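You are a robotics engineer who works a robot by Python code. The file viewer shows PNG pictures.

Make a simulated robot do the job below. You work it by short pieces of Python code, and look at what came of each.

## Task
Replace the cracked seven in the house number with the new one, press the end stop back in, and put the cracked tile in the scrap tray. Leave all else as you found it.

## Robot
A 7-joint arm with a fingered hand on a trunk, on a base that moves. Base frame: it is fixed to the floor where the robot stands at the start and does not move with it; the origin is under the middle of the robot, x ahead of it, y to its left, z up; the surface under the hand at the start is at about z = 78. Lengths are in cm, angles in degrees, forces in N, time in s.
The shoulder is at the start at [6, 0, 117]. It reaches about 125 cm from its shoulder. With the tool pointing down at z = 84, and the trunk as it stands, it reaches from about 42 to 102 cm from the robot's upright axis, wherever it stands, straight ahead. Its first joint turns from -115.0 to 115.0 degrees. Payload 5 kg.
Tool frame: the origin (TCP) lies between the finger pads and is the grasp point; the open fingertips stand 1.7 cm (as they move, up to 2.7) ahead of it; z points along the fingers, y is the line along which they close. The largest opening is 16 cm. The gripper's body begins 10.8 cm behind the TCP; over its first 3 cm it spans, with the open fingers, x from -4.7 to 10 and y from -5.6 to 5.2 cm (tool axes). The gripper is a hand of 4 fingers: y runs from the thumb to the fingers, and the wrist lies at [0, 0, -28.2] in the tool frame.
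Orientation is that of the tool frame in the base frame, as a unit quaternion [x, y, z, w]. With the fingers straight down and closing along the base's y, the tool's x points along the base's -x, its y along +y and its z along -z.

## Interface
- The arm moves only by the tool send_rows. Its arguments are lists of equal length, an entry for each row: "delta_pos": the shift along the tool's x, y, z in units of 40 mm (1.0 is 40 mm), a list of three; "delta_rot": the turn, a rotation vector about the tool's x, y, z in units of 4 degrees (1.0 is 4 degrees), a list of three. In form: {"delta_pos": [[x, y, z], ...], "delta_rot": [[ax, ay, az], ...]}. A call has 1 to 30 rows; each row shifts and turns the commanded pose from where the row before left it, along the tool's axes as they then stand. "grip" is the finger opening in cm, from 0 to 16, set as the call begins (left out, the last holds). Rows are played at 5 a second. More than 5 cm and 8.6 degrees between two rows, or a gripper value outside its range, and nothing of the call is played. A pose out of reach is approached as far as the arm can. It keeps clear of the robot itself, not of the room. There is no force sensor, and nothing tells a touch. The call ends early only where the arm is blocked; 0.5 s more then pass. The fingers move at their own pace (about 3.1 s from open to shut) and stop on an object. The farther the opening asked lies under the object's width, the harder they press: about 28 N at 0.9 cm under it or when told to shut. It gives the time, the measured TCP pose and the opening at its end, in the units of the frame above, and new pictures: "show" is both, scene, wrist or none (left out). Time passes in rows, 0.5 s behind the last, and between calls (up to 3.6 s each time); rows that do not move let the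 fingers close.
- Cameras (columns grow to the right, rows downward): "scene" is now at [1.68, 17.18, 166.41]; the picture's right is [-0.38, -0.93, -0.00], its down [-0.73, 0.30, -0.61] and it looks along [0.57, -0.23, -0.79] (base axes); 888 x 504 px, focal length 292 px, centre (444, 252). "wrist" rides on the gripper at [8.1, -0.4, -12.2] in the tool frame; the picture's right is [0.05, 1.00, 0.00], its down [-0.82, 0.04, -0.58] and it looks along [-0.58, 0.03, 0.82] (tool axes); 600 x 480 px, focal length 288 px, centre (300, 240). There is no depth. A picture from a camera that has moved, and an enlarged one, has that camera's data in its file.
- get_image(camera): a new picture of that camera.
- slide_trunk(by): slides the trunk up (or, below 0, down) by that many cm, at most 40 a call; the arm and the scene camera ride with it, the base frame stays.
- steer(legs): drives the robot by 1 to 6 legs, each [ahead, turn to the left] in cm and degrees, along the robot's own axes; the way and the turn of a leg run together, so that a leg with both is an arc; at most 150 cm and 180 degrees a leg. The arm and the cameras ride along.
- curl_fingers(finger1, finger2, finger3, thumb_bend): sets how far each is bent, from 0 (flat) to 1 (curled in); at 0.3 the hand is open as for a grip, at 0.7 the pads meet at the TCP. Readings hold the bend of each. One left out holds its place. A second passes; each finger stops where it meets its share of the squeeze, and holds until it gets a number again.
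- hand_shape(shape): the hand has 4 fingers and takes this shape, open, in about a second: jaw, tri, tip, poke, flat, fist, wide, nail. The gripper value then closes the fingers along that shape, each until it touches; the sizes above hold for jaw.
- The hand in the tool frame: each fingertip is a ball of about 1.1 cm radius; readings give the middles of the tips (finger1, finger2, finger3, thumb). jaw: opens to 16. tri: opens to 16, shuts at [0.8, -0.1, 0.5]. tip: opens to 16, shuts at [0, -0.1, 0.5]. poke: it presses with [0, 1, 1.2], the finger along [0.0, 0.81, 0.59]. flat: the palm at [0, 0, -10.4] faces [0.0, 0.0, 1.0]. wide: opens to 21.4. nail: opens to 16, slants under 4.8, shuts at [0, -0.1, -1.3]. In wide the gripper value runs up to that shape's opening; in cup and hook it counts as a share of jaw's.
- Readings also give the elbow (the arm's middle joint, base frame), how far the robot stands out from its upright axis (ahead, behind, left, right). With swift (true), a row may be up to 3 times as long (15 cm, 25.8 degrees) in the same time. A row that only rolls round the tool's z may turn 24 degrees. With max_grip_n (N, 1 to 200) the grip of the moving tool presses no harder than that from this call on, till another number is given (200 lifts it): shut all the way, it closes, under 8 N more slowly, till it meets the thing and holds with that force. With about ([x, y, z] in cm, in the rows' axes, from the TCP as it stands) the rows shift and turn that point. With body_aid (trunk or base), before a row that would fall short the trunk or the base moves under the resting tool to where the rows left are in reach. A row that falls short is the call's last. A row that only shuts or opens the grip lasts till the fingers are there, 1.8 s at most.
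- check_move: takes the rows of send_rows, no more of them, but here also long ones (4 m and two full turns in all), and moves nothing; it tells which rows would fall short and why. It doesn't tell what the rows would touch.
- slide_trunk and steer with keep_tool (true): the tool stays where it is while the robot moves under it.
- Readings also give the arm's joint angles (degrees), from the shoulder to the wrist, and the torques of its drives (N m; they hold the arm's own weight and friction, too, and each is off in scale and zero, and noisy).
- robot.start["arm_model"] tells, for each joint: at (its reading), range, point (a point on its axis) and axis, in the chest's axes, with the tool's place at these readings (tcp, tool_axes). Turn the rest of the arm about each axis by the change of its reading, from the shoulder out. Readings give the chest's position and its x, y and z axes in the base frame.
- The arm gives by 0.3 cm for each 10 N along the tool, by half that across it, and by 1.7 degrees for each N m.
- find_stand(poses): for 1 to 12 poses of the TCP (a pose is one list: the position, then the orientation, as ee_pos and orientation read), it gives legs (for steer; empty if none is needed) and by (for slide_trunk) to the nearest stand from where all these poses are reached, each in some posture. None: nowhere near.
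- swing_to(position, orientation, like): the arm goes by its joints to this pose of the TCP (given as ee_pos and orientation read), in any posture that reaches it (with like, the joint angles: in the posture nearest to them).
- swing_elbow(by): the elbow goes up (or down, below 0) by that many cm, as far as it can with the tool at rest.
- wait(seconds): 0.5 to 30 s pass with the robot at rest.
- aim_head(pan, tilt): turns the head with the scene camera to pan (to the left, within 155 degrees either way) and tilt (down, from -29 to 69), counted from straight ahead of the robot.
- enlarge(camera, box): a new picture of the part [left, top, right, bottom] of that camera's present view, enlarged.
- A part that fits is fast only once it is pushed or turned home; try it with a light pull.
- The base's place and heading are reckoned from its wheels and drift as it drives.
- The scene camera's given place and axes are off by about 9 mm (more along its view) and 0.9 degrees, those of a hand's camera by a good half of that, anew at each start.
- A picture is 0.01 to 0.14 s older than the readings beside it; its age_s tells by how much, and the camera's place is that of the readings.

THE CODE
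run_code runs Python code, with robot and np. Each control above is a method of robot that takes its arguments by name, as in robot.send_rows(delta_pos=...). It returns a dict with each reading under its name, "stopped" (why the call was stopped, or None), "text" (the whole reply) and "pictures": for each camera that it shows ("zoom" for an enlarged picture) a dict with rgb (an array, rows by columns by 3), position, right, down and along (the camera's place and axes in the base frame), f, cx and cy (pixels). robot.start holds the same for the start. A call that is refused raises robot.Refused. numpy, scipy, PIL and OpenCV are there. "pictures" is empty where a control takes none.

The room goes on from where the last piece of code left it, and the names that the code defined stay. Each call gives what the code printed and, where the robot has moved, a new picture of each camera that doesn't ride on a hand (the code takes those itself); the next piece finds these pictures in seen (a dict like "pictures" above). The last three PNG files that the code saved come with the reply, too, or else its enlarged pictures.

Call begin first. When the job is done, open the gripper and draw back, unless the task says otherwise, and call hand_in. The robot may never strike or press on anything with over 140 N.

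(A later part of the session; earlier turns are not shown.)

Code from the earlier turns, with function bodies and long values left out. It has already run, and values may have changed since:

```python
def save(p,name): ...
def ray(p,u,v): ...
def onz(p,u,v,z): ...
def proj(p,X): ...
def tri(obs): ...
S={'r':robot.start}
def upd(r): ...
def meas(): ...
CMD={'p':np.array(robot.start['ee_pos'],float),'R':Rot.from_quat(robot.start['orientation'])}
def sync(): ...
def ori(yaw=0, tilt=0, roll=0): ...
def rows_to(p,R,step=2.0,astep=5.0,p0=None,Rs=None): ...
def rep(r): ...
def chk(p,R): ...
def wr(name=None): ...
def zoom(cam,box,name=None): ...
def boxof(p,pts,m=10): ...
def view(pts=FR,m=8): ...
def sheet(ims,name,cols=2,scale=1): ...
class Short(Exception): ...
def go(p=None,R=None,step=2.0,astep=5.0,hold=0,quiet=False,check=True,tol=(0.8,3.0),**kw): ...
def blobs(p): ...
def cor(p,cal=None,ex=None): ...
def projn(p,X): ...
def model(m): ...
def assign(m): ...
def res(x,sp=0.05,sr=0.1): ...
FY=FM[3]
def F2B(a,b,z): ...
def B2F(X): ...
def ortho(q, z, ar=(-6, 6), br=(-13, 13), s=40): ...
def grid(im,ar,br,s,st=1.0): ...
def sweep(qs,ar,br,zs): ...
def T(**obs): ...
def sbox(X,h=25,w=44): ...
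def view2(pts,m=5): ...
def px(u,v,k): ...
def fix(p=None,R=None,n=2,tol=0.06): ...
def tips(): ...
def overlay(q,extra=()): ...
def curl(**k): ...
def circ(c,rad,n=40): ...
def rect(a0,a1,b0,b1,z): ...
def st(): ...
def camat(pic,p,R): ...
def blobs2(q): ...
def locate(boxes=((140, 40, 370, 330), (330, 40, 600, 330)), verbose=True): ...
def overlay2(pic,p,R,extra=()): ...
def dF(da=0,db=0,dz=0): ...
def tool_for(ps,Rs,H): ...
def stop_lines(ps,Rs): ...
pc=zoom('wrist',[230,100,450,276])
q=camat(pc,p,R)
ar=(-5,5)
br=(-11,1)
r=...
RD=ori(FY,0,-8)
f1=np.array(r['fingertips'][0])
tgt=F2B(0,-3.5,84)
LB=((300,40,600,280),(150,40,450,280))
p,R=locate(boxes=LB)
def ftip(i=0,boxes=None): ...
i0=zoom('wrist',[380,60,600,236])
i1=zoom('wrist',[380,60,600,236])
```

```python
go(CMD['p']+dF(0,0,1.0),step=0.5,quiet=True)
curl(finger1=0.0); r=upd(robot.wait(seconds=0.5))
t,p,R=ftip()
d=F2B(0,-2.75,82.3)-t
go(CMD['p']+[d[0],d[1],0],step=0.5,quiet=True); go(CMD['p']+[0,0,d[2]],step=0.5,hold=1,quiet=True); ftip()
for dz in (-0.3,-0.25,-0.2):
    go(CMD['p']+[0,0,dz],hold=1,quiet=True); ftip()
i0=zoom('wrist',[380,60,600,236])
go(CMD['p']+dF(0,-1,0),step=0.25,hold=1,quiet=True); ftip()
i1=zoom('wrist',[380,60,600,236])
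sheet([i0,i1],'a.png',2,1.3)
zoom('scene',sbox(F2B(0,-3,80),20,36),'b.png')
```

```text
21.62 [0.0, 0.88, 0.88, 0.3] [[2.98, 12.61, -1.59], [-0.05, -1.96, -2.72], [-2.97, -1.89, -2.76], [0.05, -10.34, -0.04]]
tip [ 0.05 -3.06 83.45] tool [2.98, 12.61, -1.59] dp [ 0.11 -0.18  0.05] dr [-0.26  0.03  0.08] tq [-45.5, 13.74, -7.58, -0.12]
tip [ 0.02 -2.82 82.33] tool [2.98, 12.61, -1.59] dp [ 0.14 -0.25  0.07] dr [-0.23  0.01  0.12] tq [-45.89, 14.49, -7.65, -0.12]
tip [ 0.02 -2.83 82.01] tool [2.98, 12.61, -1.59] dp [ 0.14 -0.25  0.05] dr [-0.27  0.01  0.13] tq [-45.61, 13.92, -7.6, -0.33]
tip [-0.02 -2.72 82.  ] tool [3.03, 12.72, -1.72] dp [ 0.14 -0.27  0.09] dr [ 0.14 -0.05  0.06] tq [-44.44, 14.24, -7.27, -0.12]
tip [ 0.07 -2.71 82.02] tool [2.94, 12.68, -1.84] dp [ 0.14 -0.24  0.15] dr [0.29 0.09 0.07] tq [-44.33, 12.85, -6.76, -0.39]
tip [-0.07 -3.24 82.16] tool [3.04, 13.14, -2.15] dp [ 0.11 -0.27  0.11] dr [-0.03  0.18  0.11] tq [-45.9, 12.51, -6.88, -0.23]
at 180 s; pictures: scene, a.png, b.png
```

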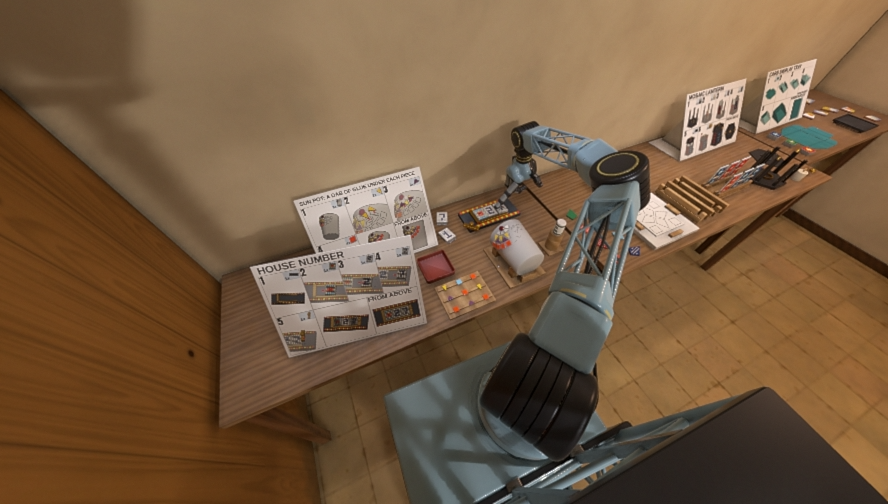

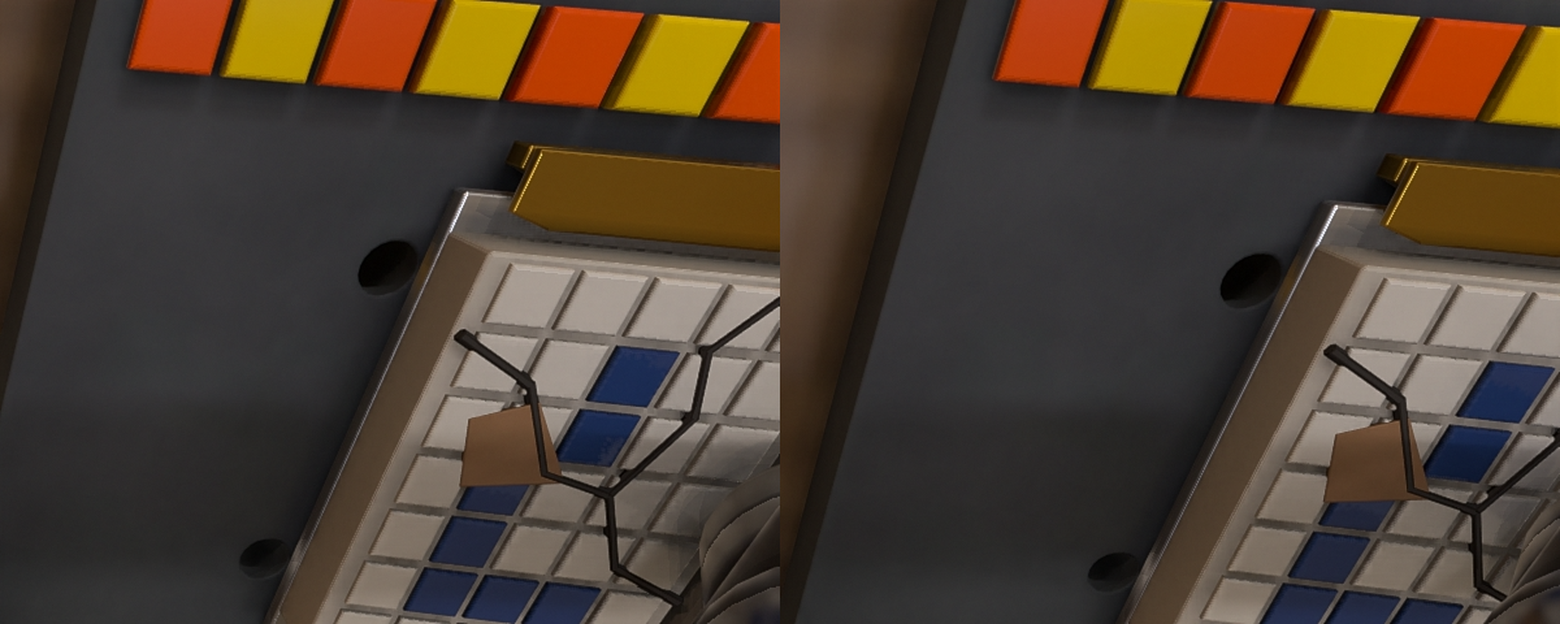

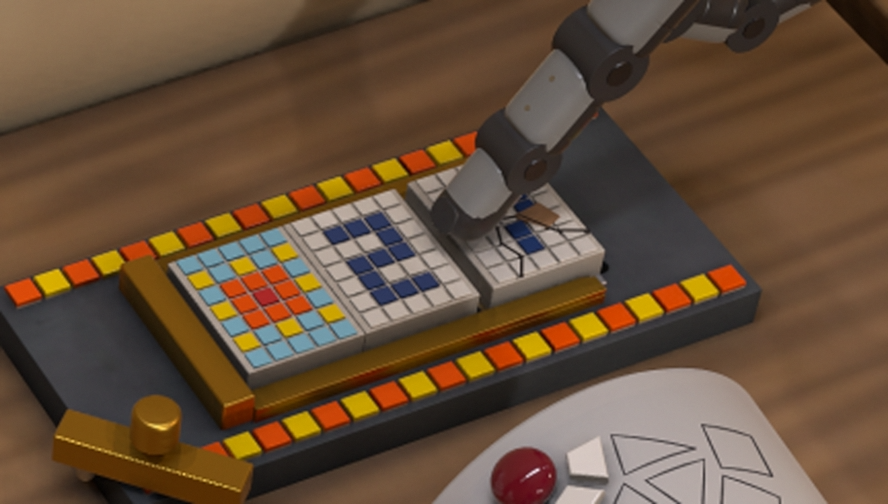

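```python
go(CMD['p']+dF(0,0,2),step=0.6,quiet=True); go(F2B(0,-8,90),ori(FY),step=2,quiet=True)
r=upd(robot.hand_shape(shape='tip')); r=upd(robot.wait(seconds=2)); go(grip=5,hold=12); print(S['r']['fingertips'])
RD=ori(FY,0,0); f2=np.array(S['r']['fingertips'][1])
go(F2B(0,-2.45,83.2)-RD.apply(f2),RD,step=1.5,hold=2)
LB=((140,40,370,330),(330,40,600,330))
t,p,R=ftip(1)
d=F2B(0,-2.45,82.7)-t; go(CMD['p']+d,step=0.5,hold=2,quiet=True); t,p,R=ftip(1)
pc=zoom('wrist',[320,150,450,254])
sheet([overlay2(pc,p,R),wr()],'a.png',2,1.4)
zoom('scene',sbox(F2B(0,-3,81),14,25),'b.png')
```

```text
t 191.2 pos [ 76.45 -41.82  90.04] err [ 0.1  -0.1   0.04] rerr [-0.35  0.11  0.08] open 5.09 stop None
[[2.97, 12.58, -1.49], [0.01, 3.53, 0.56], [-3.06, 12.15, -1.19], [0.03, -3.84, 0.44]]
t 192.8 pos [ 76.38 -39.92  83.84] err [ 0.1  -0.22  0.08] rerr [-0.35  0.11  0.08] open 5.09 stop None
tip [ 0.04 -2.72 83.17] tool [0.01, 3.53, 0.56] dp [ 0.05 -0.26 -0.01] dr [-0.35  0.03  0.05] tq [-41.91, 16.39, -7.36, 0.43]
tip [-0.04 -2.45 82.75] tool [0.01, 3.53, 0.56] dp [ 0.01 -0.27  0.05] dr [-0.37  0.04  0.07] tq [-43.2, 17.05, -6.15, 0.33]
at 194 s; pictures: scene, a.png, b.png
```

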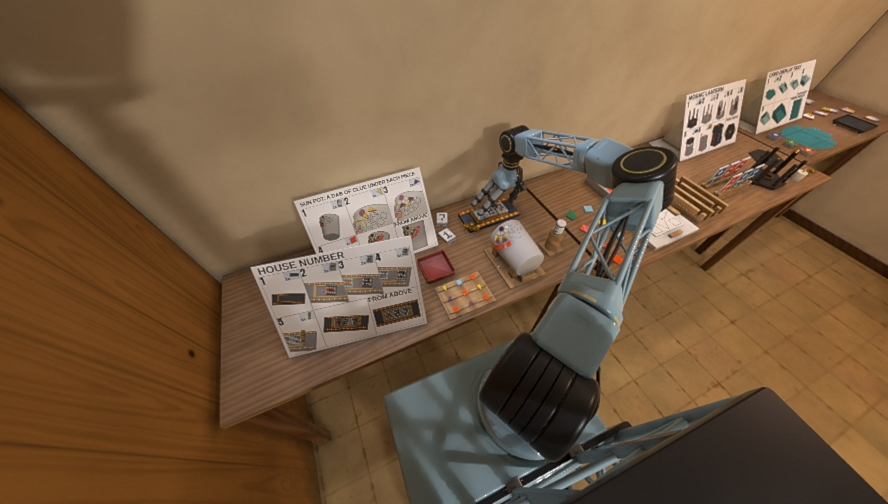

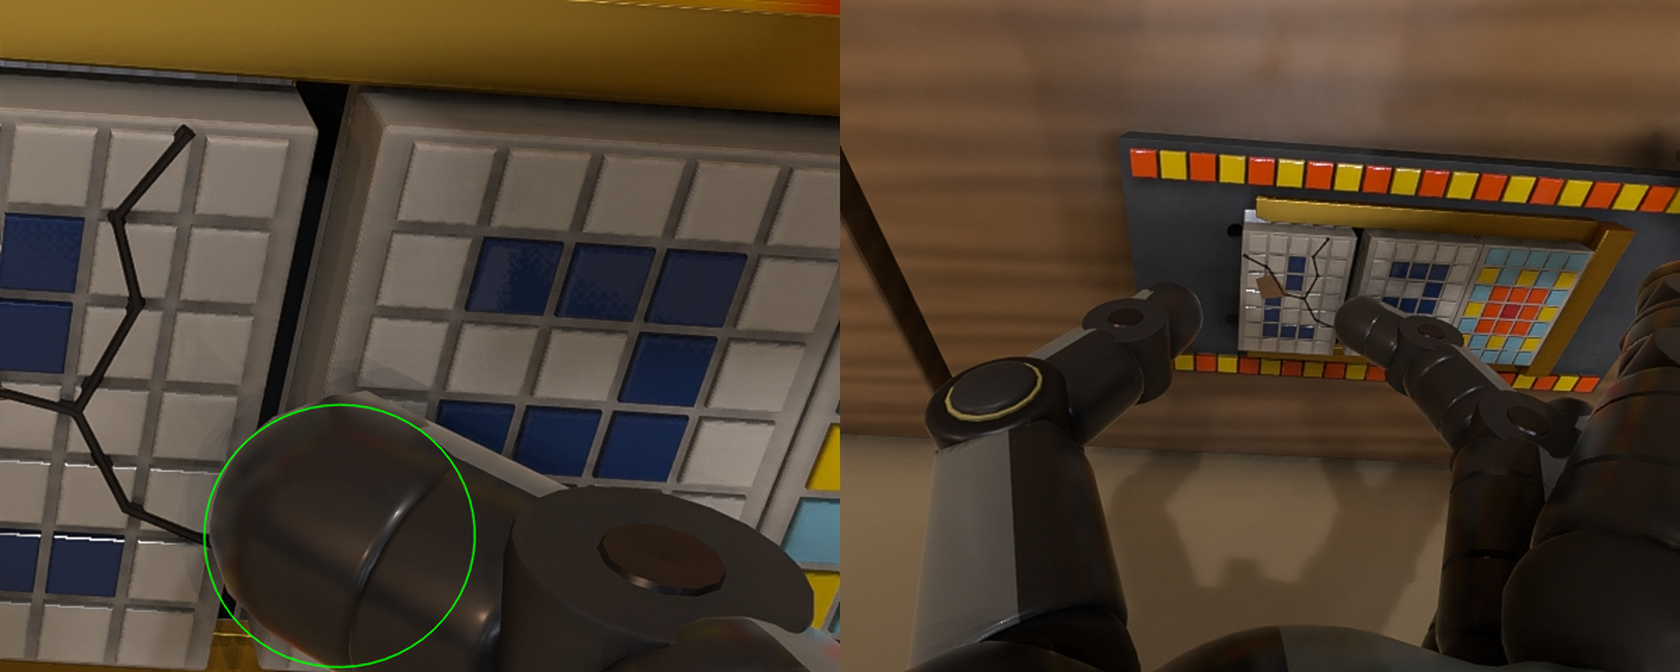

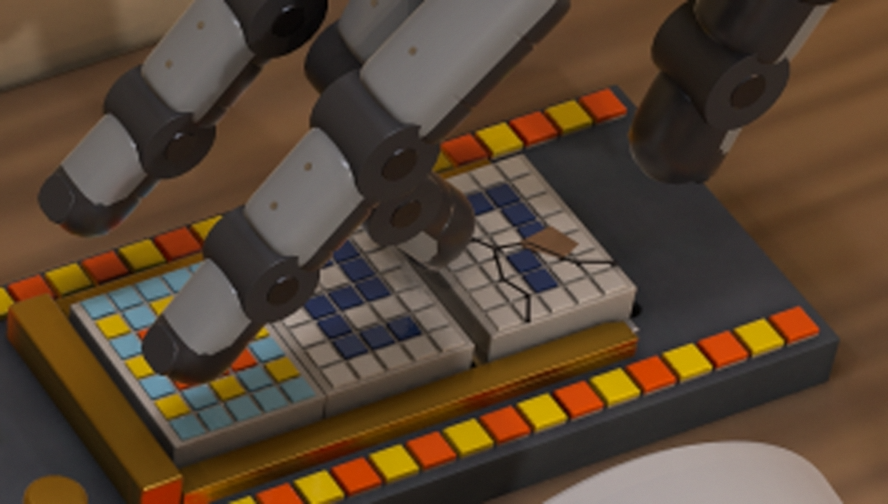

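```python
for dz in (-0.4,-0.2,-0.2,-0.15):
    go(CMD['p']+[0,0,dz],hold=1,quiet=True); t,p,R=ftip(1)
pc=zoom('wrist',[320,150,450,254])
sheet([overlay2(pc,p,R),pc],'a.png',2,1.4)
zoom('scene',sbox(F2B(0,-3,81),14,25),'b.png')
```

```text
tip [ 0.05 -2.36 82.33] tool [0.01, 3.53, 0.56] dp [ 0.09 -0.17  0.02] dr [-0.33  0.05  0.06] tq [-41.85, 16.83, -6.28, 0.1]
tip [ 0.05 -2.39 82.19] tool [0.01, 3.53, 0.56] dp [ 0.1  -0.2   0.08] dr [-0.36  0.03  0.05] tq [-41.63, 15.31, -6.62, 0.37]
tip [-0.01 -2.39 81.98] tool [0.07, 3.47, 0.64] dp [ 0.1  -0.15  0.14] dr [-0.17 -0.03  0.03] tq [-40.19, 14.25, -5.63, 0.52]
tip [ 0.01 -2.46 81.96] tool [0.07, 3.47, 0.64] dp [ 0.11 -0.22  0.26] dr [ 0.   -0.09 -0.01] tq [-37.64, 14.13, -4.06, 0.43]
at 197 s; pictures: scene, a.png, b.png
```

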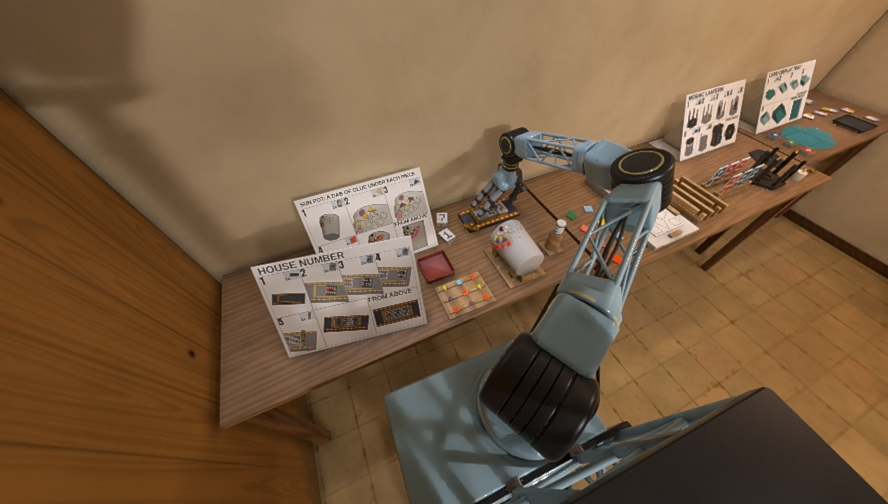

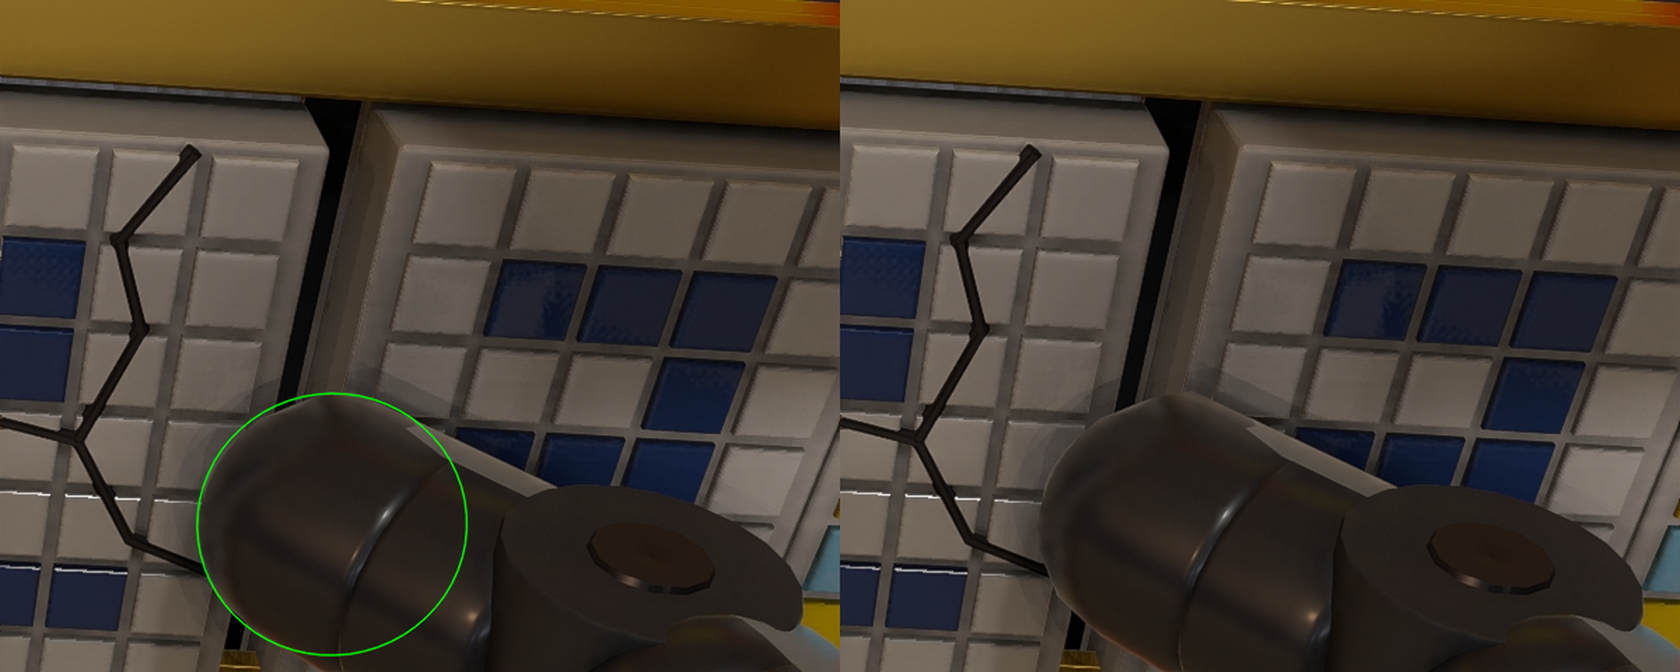

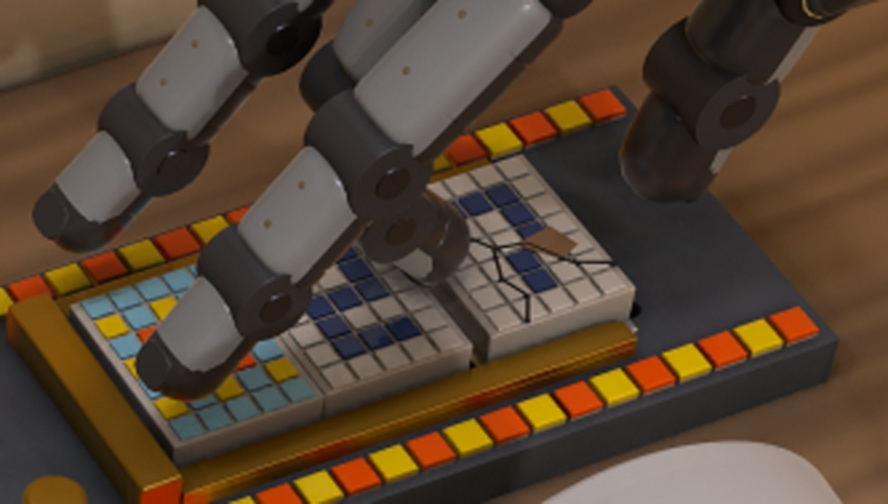

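```python
go(CMD['p']+[0,0,0.12],hold=1,quiet=True); ftip(1)
ims=[]
for k in range(2):
    go(CMD['p']+dF(0,-0.5,0),step=0.25,hold=1,quiet=True); t,p,R=ftip(1)
    ims.append(zoom('wrist',[230,110,450,286]))
sheet(ims,'a.png',2,1.4)
zoom('scene',sbox(F2B(0,-3,81),14,25),'b.png')
```

```text
tip [ 0.07 -2.49 81.93] tool [0.01, 3.54, 0.75] dp [ 0.12 -0.31  0.22] dr [-0.03 -0.05 -0.01] tq [-38.45, 14.69, -4.18, 0.74]
tip [ 0.08 -2.57 81.99] tool [-0.02, 3.79, 0.7] dp [ 0.09 -0.14  0.23] dr [-0.04 -0.15 -0.01] tq [-38.6, 13.27, -5.44, 0.28]
tip [ 0.11 -2.86 82.06] tool [-0.05, 3.82, 0.63] dp [0.1  0.03 0.22] dr [ 0.13 -0.04  0.18] tq [-40.48, 12.04, -7.68, -1.05]
at 199 s; pictures: scene, a.png, b.png
```

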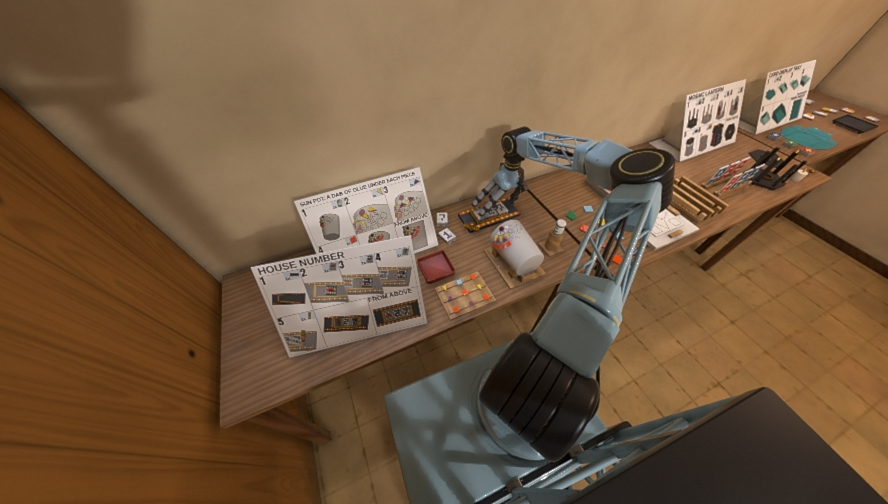

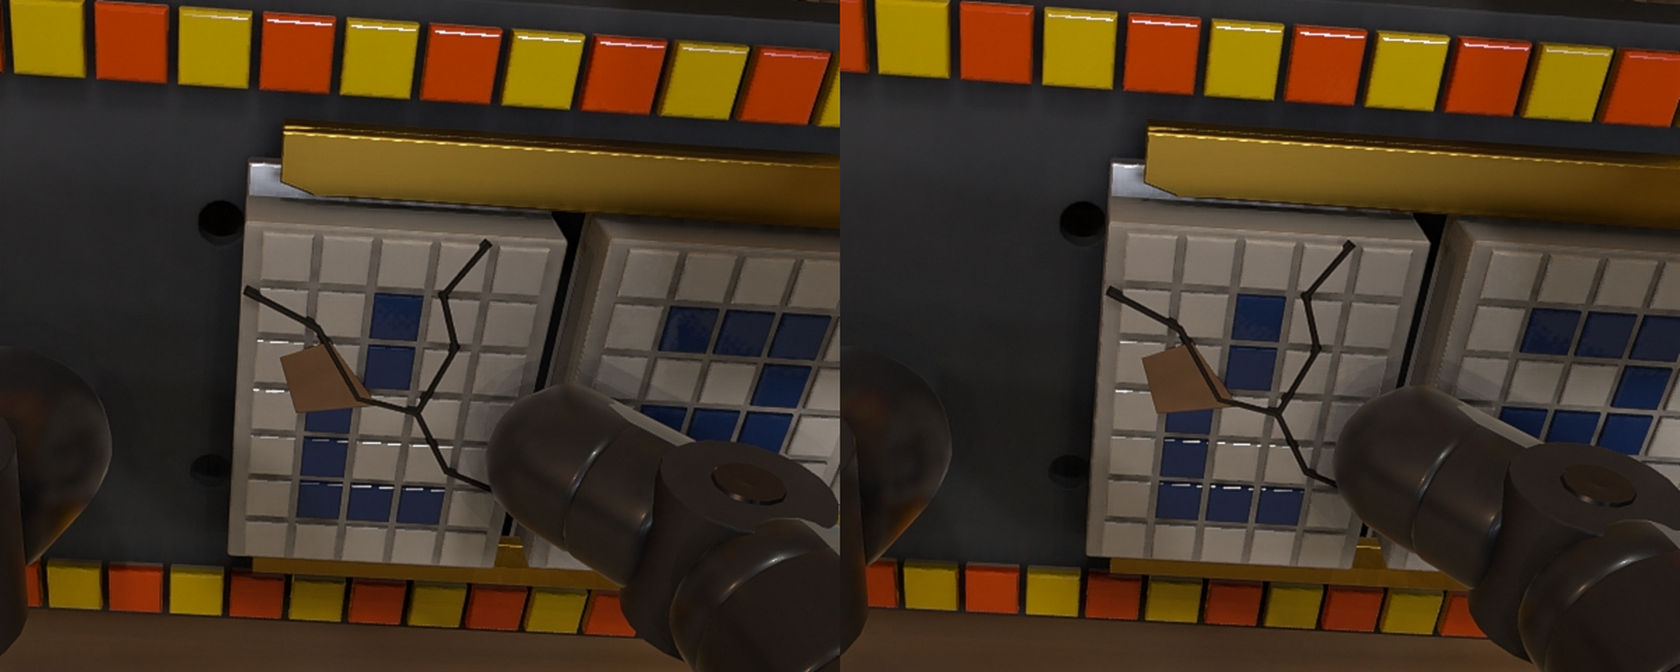

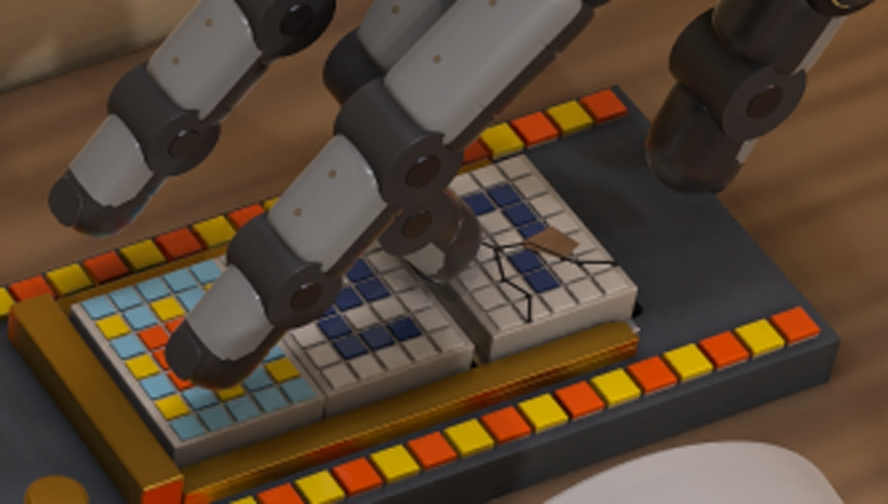

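```python
go(CMD['p']+dF(0,0.75,0.1),step=0.25,hold=1,quiet=True); t,p,R=ftip(1)
go(CMD['p']+[0,0,2],step=0.6,quiet=True)
go(grip=4.4,hold=5,quiet=True); print(S['r']['fingertips'])
RD=ori(FY,0,10.5); f2=np.array(S['r']['fingertips'][1])
go(F2B(0,-2.3,83.2)-RD.apply(f2),RD,step=1,astep=3,hold=2)
t,p,R=ftip(1)
d=F2B(0,-2.55,82.6)-t; go(CMD['p']+d,step=0.5,hold=2,quiet=True); t,p,R=ftip(1); print([B2F(x) for x in R.apply(np.array(S['r']['fingertips']))+p])
pc=zoom('wrist',[200,110,450,310])
sheet([overlay2(pc,p,R),wr()],'a.png',2,1.4)
zoom('scene',sbox(F2B(0,-4,81),14,25),'b.png')
```

```text
tip [ 0.05 -3.08 82.05] tool [-0.01, 3.02, 0.58] dp [ 0.08 -0.13  0.08] dr [-0.24 -0.01  0.03] tq [-41.7, 14.7, -6.37, -0.01]
[[3.02, 12.38, -1.55], [0.03, 3.21, 0.7], [-2.96, 12.15, -1.22], [0.03, -3.56, 0.39]]
t 205.0 pos [ 76.33 -39.48  83.55] err [ 0.04 -0.17  0.25] rerr [-0.18  0.24  0.11] open 4.31 stop None
tip [ 0.01 -2.57 83.31] tool [0.03, 3.21, 0.7] dp [ 0.03 -0.27  0.12] dr [-0.16  0.05  0.18] tq [-43.66, 16.65, -5.92, 0.71]
tip [-0.03 -2.47 82.48] tool [0.03, 3.21, 0.7] dp [-0.01 -0.2   0.01] dr [-0.2   0.11  0.14] tq [-43.16, 16.21, -5.58, 0.67]
[array([-3.04,  6.14, 86.34]), array([-0.03, -2.47, 82.48]), array([ 2.94,  5.99, 85.97]), array([-0.02, -9.19, 81.58])]
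at 206 s; pictures: scene, a.png, b.png
```

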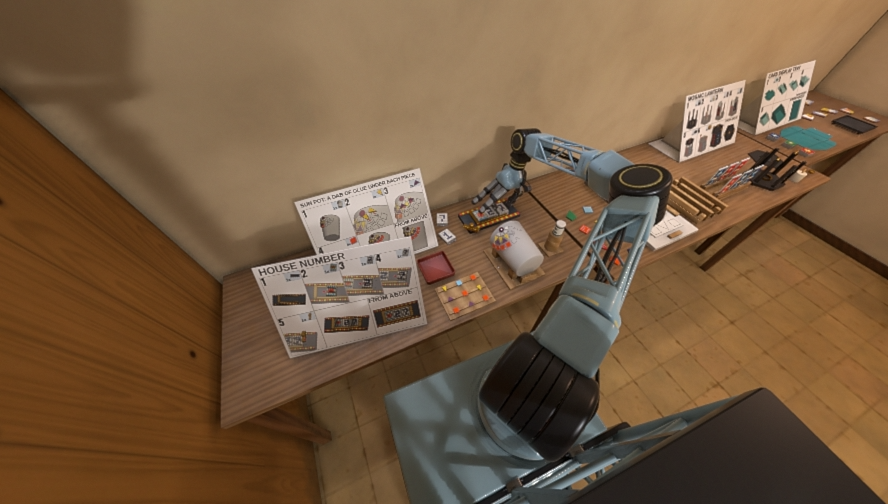

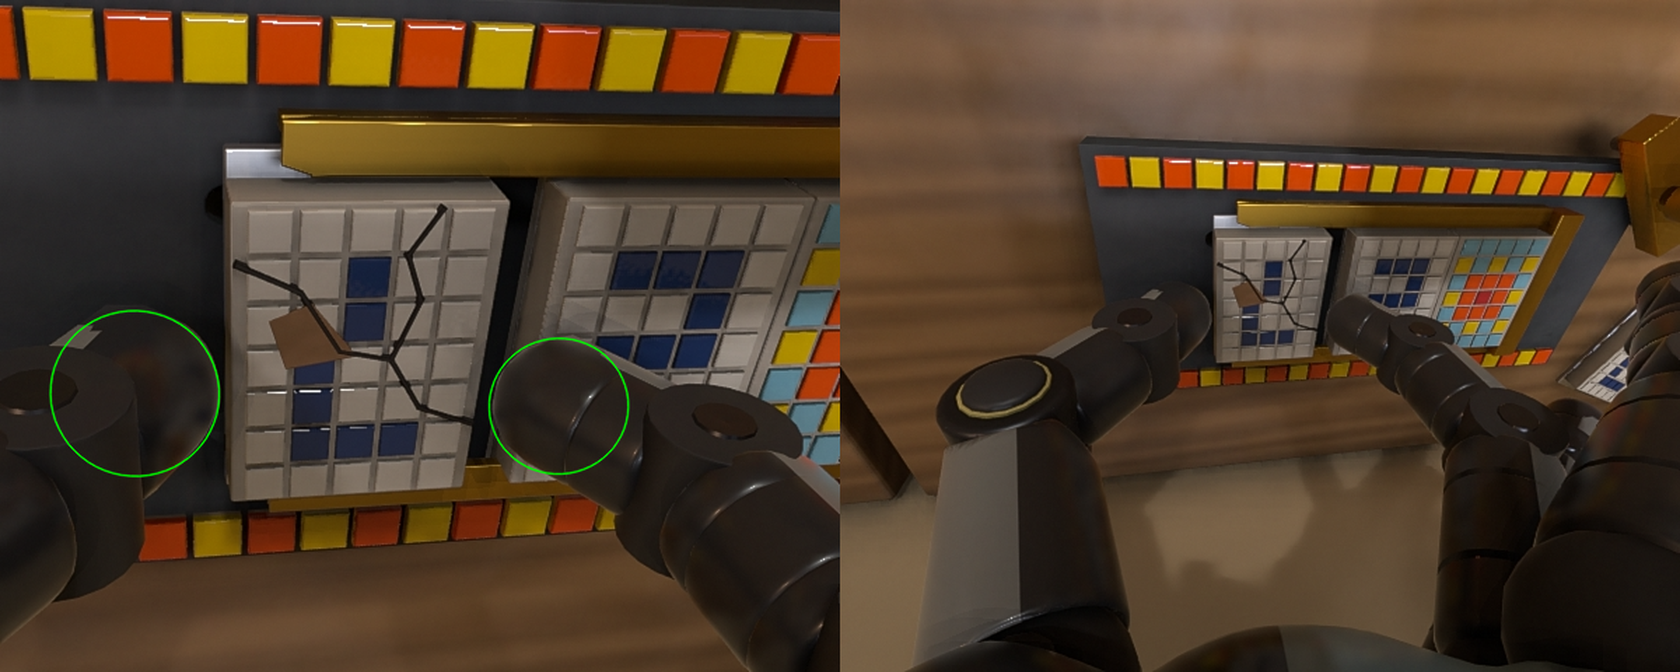

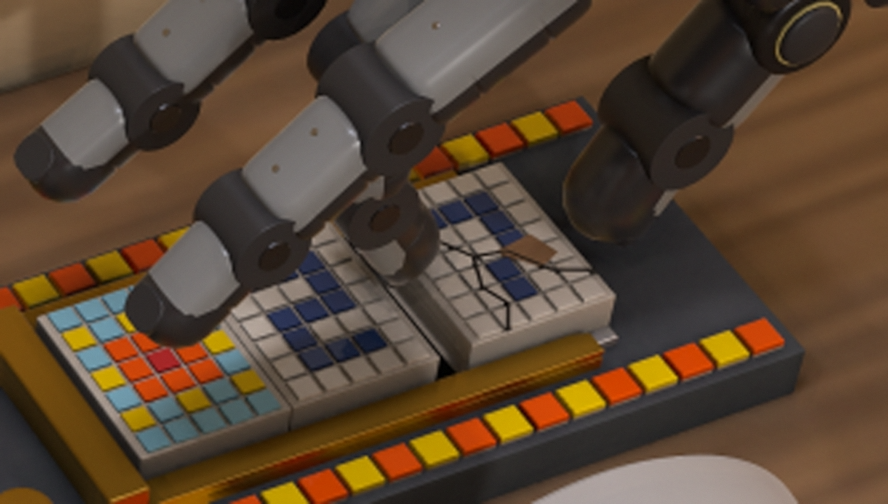

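```python
go(CMD['p']+dF(0,-0.35,0),hold=1,quiet=True)
go(CMD['p']+dF(0,0,-0.45),step=0.25,hold=1,quiet=True); t,p,R=ftip(1)
ims=[]
for k in range(2):
    go(CMD['p']+dF(0,-0.6,0),step=0.3,hold=1,quiet=True); t,p,R=ftip(1)
    ims.append(zoom('wrist',[200,110,450,310]))
sheet(ims,'a.png',2,1.4)
zoom('scene',sbox(F2B(0,-4,81),14,25),'b.png')
```

```text
tip [-0.   -2.86 82.06] tool [0.03, 3.21, 0.7] dp [ 0.02 -0.23  0.03] dr [-0.12  0.12  0.18] tq [-43.0, 15.82, -4.52, 0.5]
tip [ 0.11 -3.29 82.01] tool [0.0, 3.3, 0.73] dp [ 0.1  -0.16 -0.01] dr [-0.07  0.1   0.12] tq [-43.24, 16.73, -5.13, 0.61]
tip [ 0.03 -3.87 82.  ] tool [0.0, 3.3, 0.73] dp [ 0.03 -0.13 -0.03] dr [-0.06  0.06  0.19] tq [-44.27, 15.96, -4.93, 0.56]
at 209 s; pictures: scene, a.png, b.png
```

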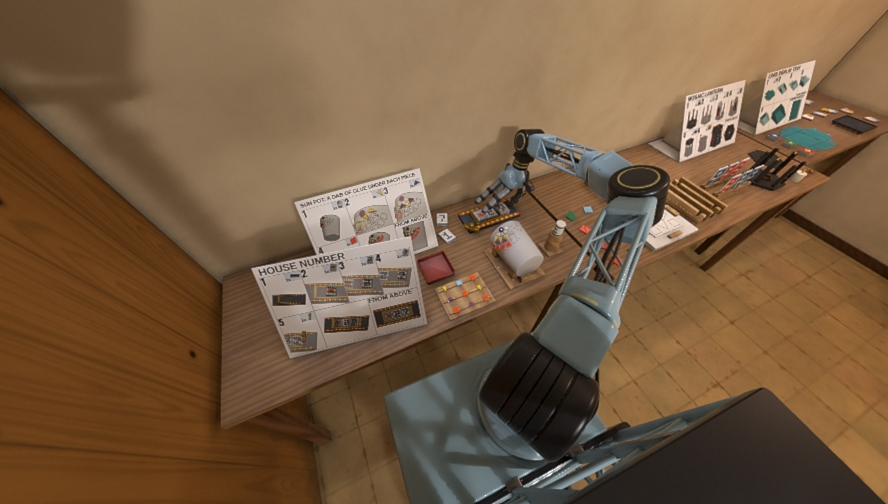

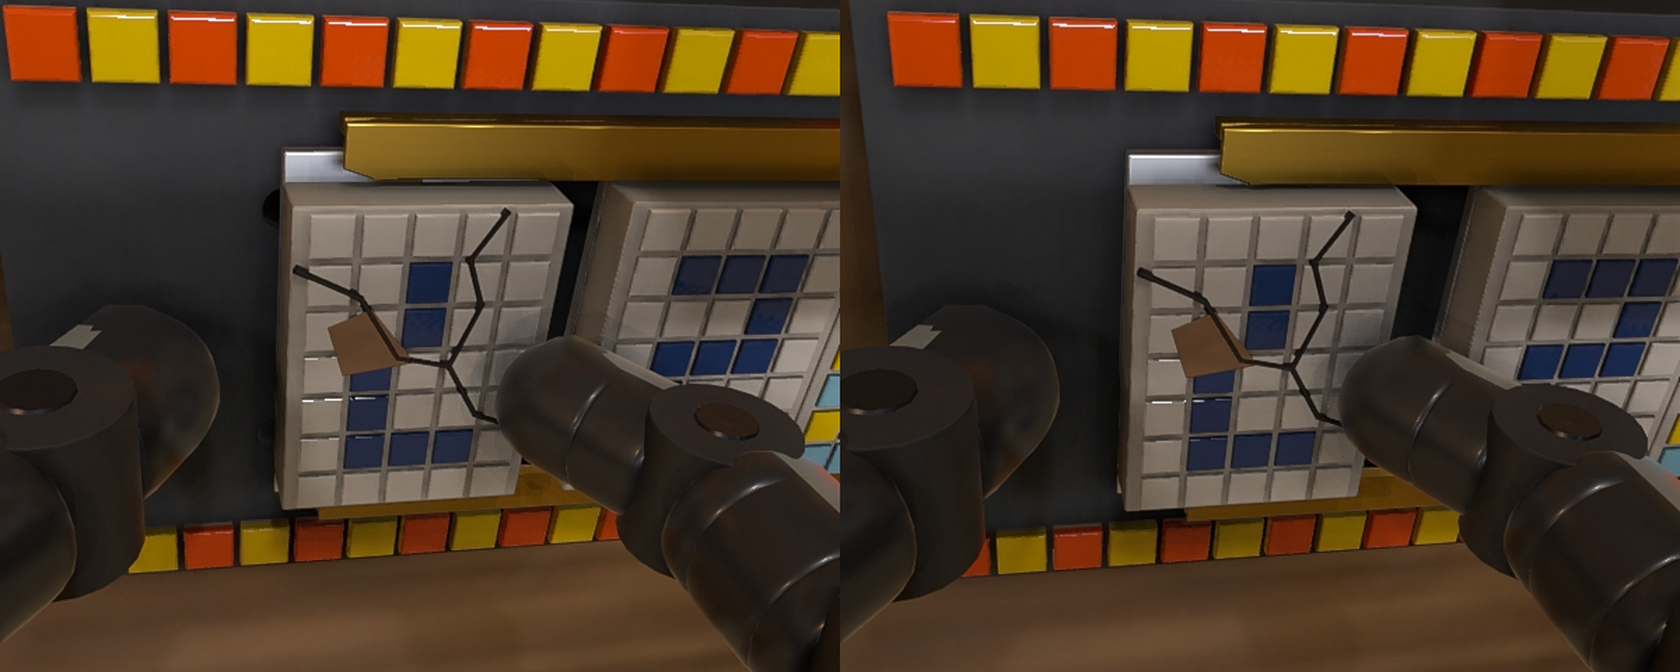

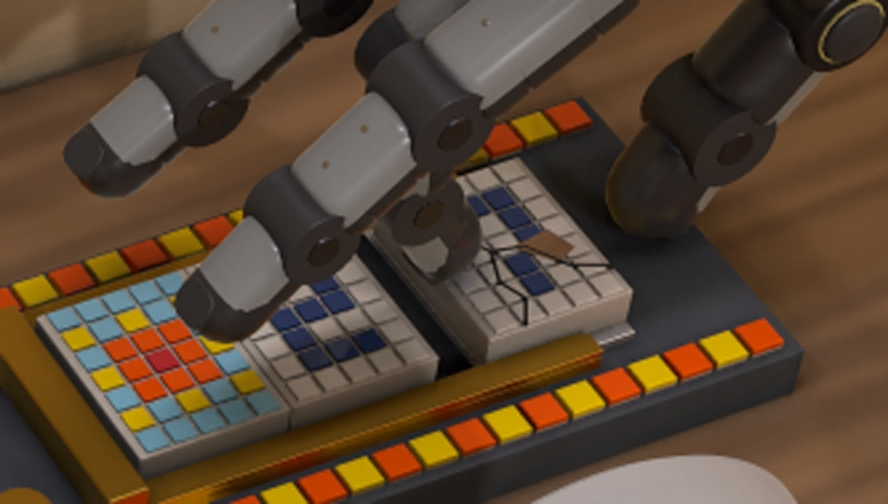

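```python
ims=[]
for db in (-2.0,-1.35):
    go(CMD['p']+dF(0,db,0),step=0.3,hold=1,quiet=True); t,p,R=ftip(1)
    pc=zoom('wrist',[200,110,450,310]); ims.append(pc)
ar=(-5,5);br=(-13,-1)
ims.append(grid(ortho(camat(pc,p,R),80.8,ar,br,50),ar,br,50))
sheet(ims,'a.png',2,1.3)
zoom('scene',sbox(F2B(0,-6,81),14,25),'b.png')
```

```text
tip [ 0.02 -5.91 82.11] tool [0.05, 3.32, 0.62] dp [ 0.06 -0.17 -0.02] dr [-0.12  0.06  0.15] tq [-44.25, 14.83, -5.83, 0.51]
tip [ 0.05 -7.27 82.11] tool [0.05, 3.32, 0.62] dp [ 0.09 -0.18 -0.02] dr [-0.04  0.12  0.19] tq [-45.13, 14.98, -4.67, 0.39]
at 212 s; pictures: scene, a.png, b.png
```

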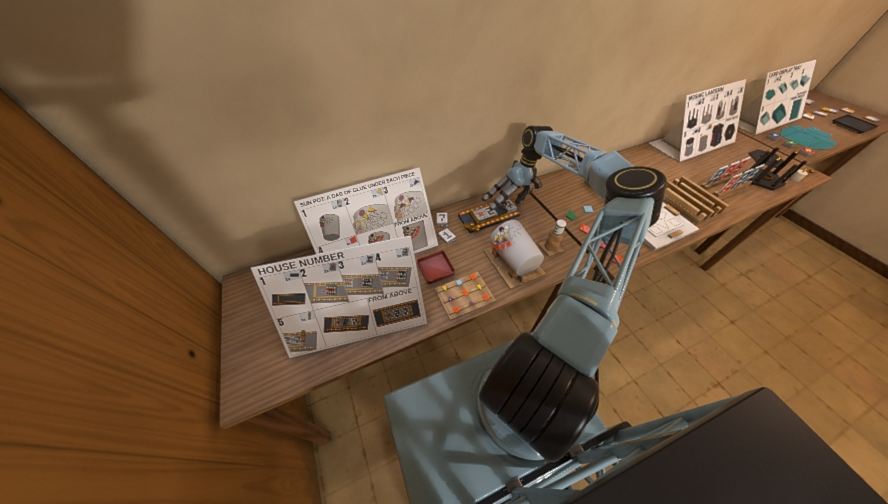

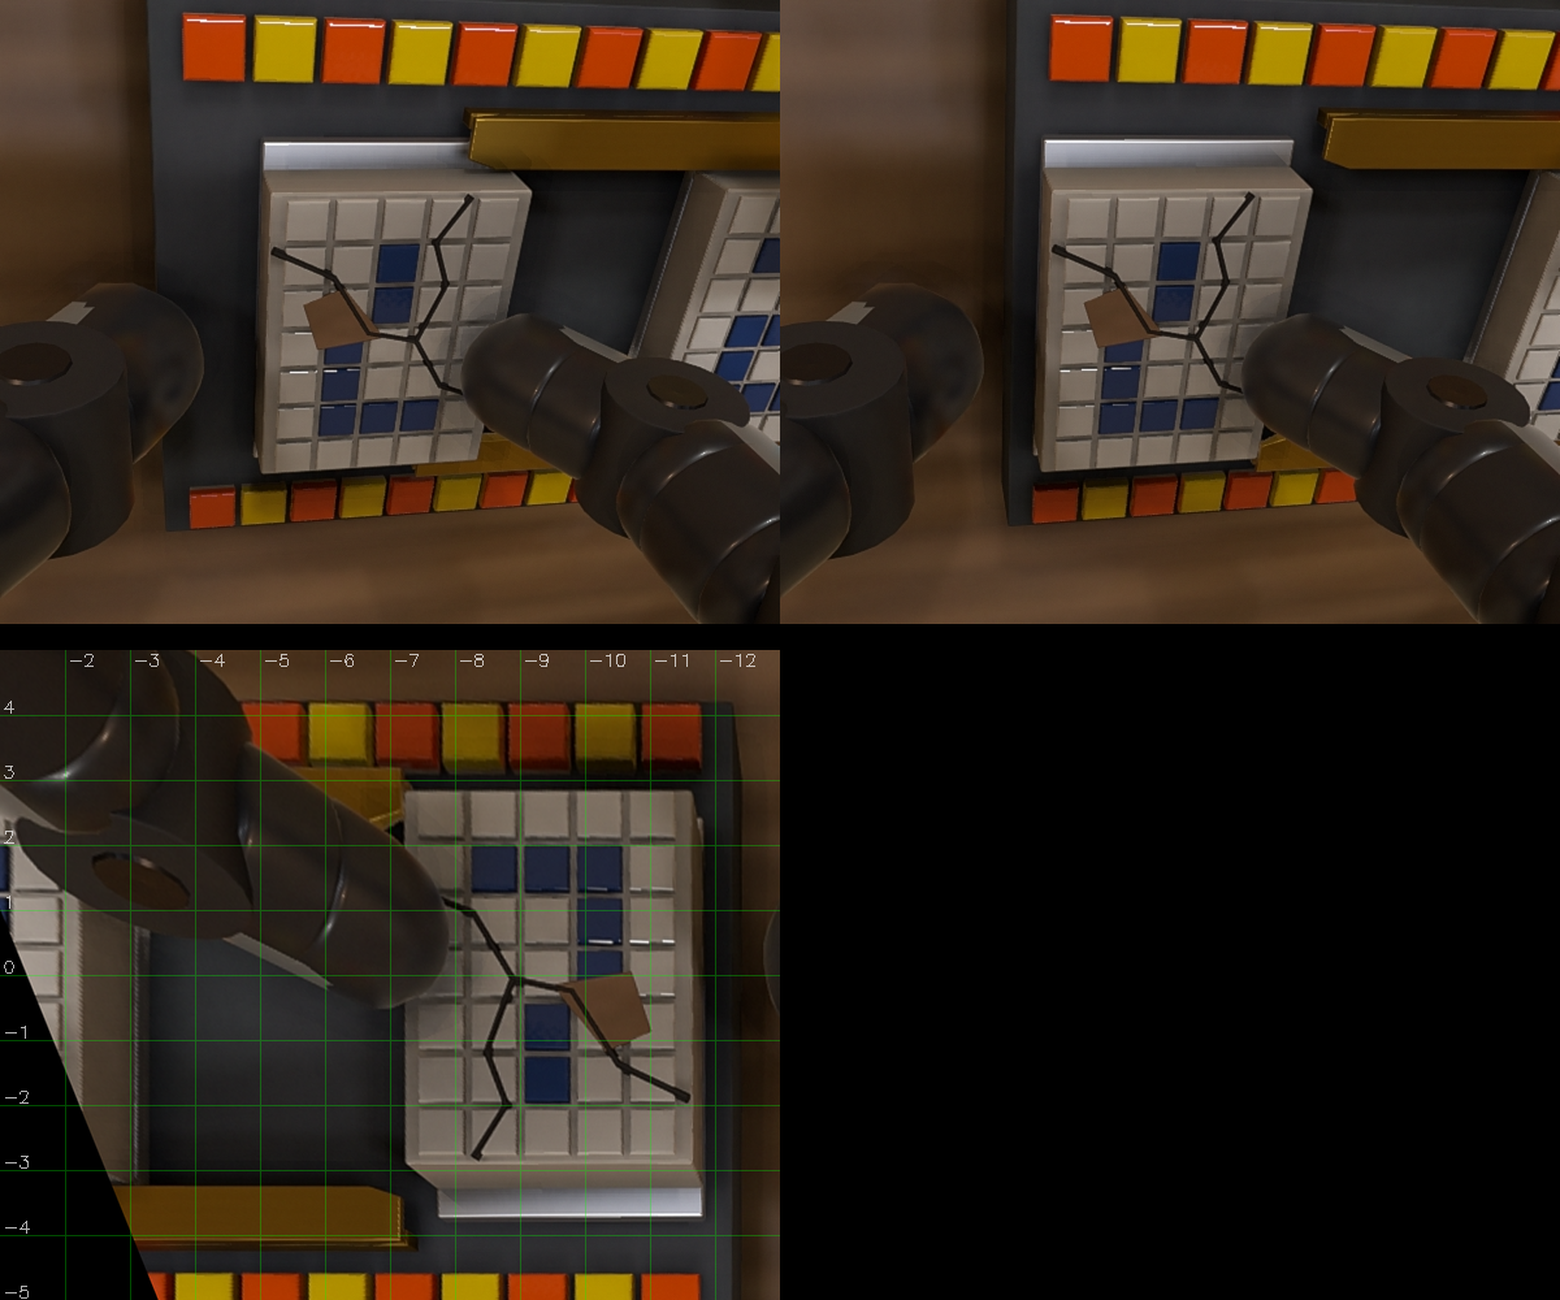

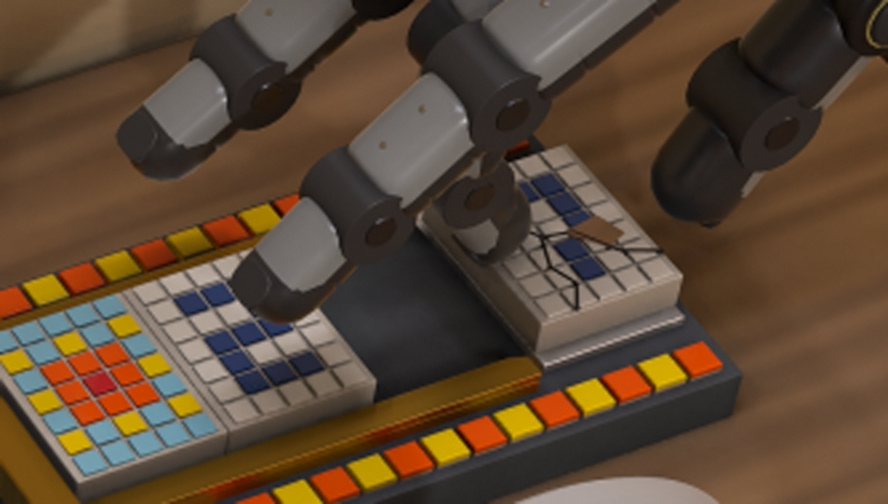

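```python
go(CMD['p']+dF(0,0.4,0),hold=1,quiet=True); go(CMD['p']+[0,0,2],step=0.7,quiet=True)
go(F2B(0,-11,90),ori(FY),step=2,hold=1,max_grip_n=12)
ims=[];recs=[]
for fb,tb in ((0.55,0.55),(0.46,0.66),(0.42,0.74),(0.42,0.82)):
    curl(finger2=fb,thumb_bend=tb); r=upd(robot.wait(seconds=1)); print('  ',r['fingertips'],r['bend'])
    w=wr(); recs.append((w,r['fingertips'])); ims.append(w)
sheet(ims,'a.png',2,1.3)
```

```text
t 215.0 pos [ 76.48 -44.73  90.1 ] err [ 0.02 -0.01  0.1 ] rerr [-0.23  0.11  0.2 ] open 4.37 stop None
15.55 [0.02, 0.55, 0.03, 0.55] [[3.02, 12.38, -1.55], [0.04, 4.0, 0.68], [-2.96, 12.15, -1.22], [0.0, -4.15, 0.33]]
   [[3.02, 12.38, -1.55], [0.04, 4.0, 0.68], [-2.96, 12.15, -1.22], [0.0, -4.15, 0.33]] [0.02, 0.55, 0.03, 0.55]
13.54 [0.02, 0.46, 0.03, 0.65] [[3.02, 12.38, -1.55], [-0.01, 5.7, 0.55], [-2.96, 12.15, -1.22], [-0.01, -2.16, 0.34]]
   [[3.02, 12.38, -1.55], [-0.01, 5.7, 0.55], [-2.96, 12.15, -1.22], [0.0, -2.06, 0.43]] [0.02, 0.46, 0.03, 0.65]
11.85 [0.02, 0.42, 0.03, 0.74] [[3.02, 12.38, -1.55], [0.02, 6.55, 0.75], [-2.96, 12.15, -1.22], [0.0, -0.54, 0.0]]
   [[3.02, 12.38, -1.55], [0.02, 6.55, 0.75], [-2.96, 12.15, -1.22], [-0.02, -0.36, 0.01]] [0.02, 0.42, 0.03, 0.75]
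10.47 [0.02, 0.42, 0.03, 0.82] [[3.02, 12.38, -1.55], [0.02, 6.55, 0.75], [-2.96, 12.15, -1.22], [0.03, 0.9, -0.97]]
   [[3.02, 12.38, -1.55], [0.02, 6.55, 0.75], [-2.96, 12.15, -1.22], [0.03, 0.9, -0.97]] [0.02, 0.42, 0.03, 0.82]
at 223 s; pictures: scene, a.png
```

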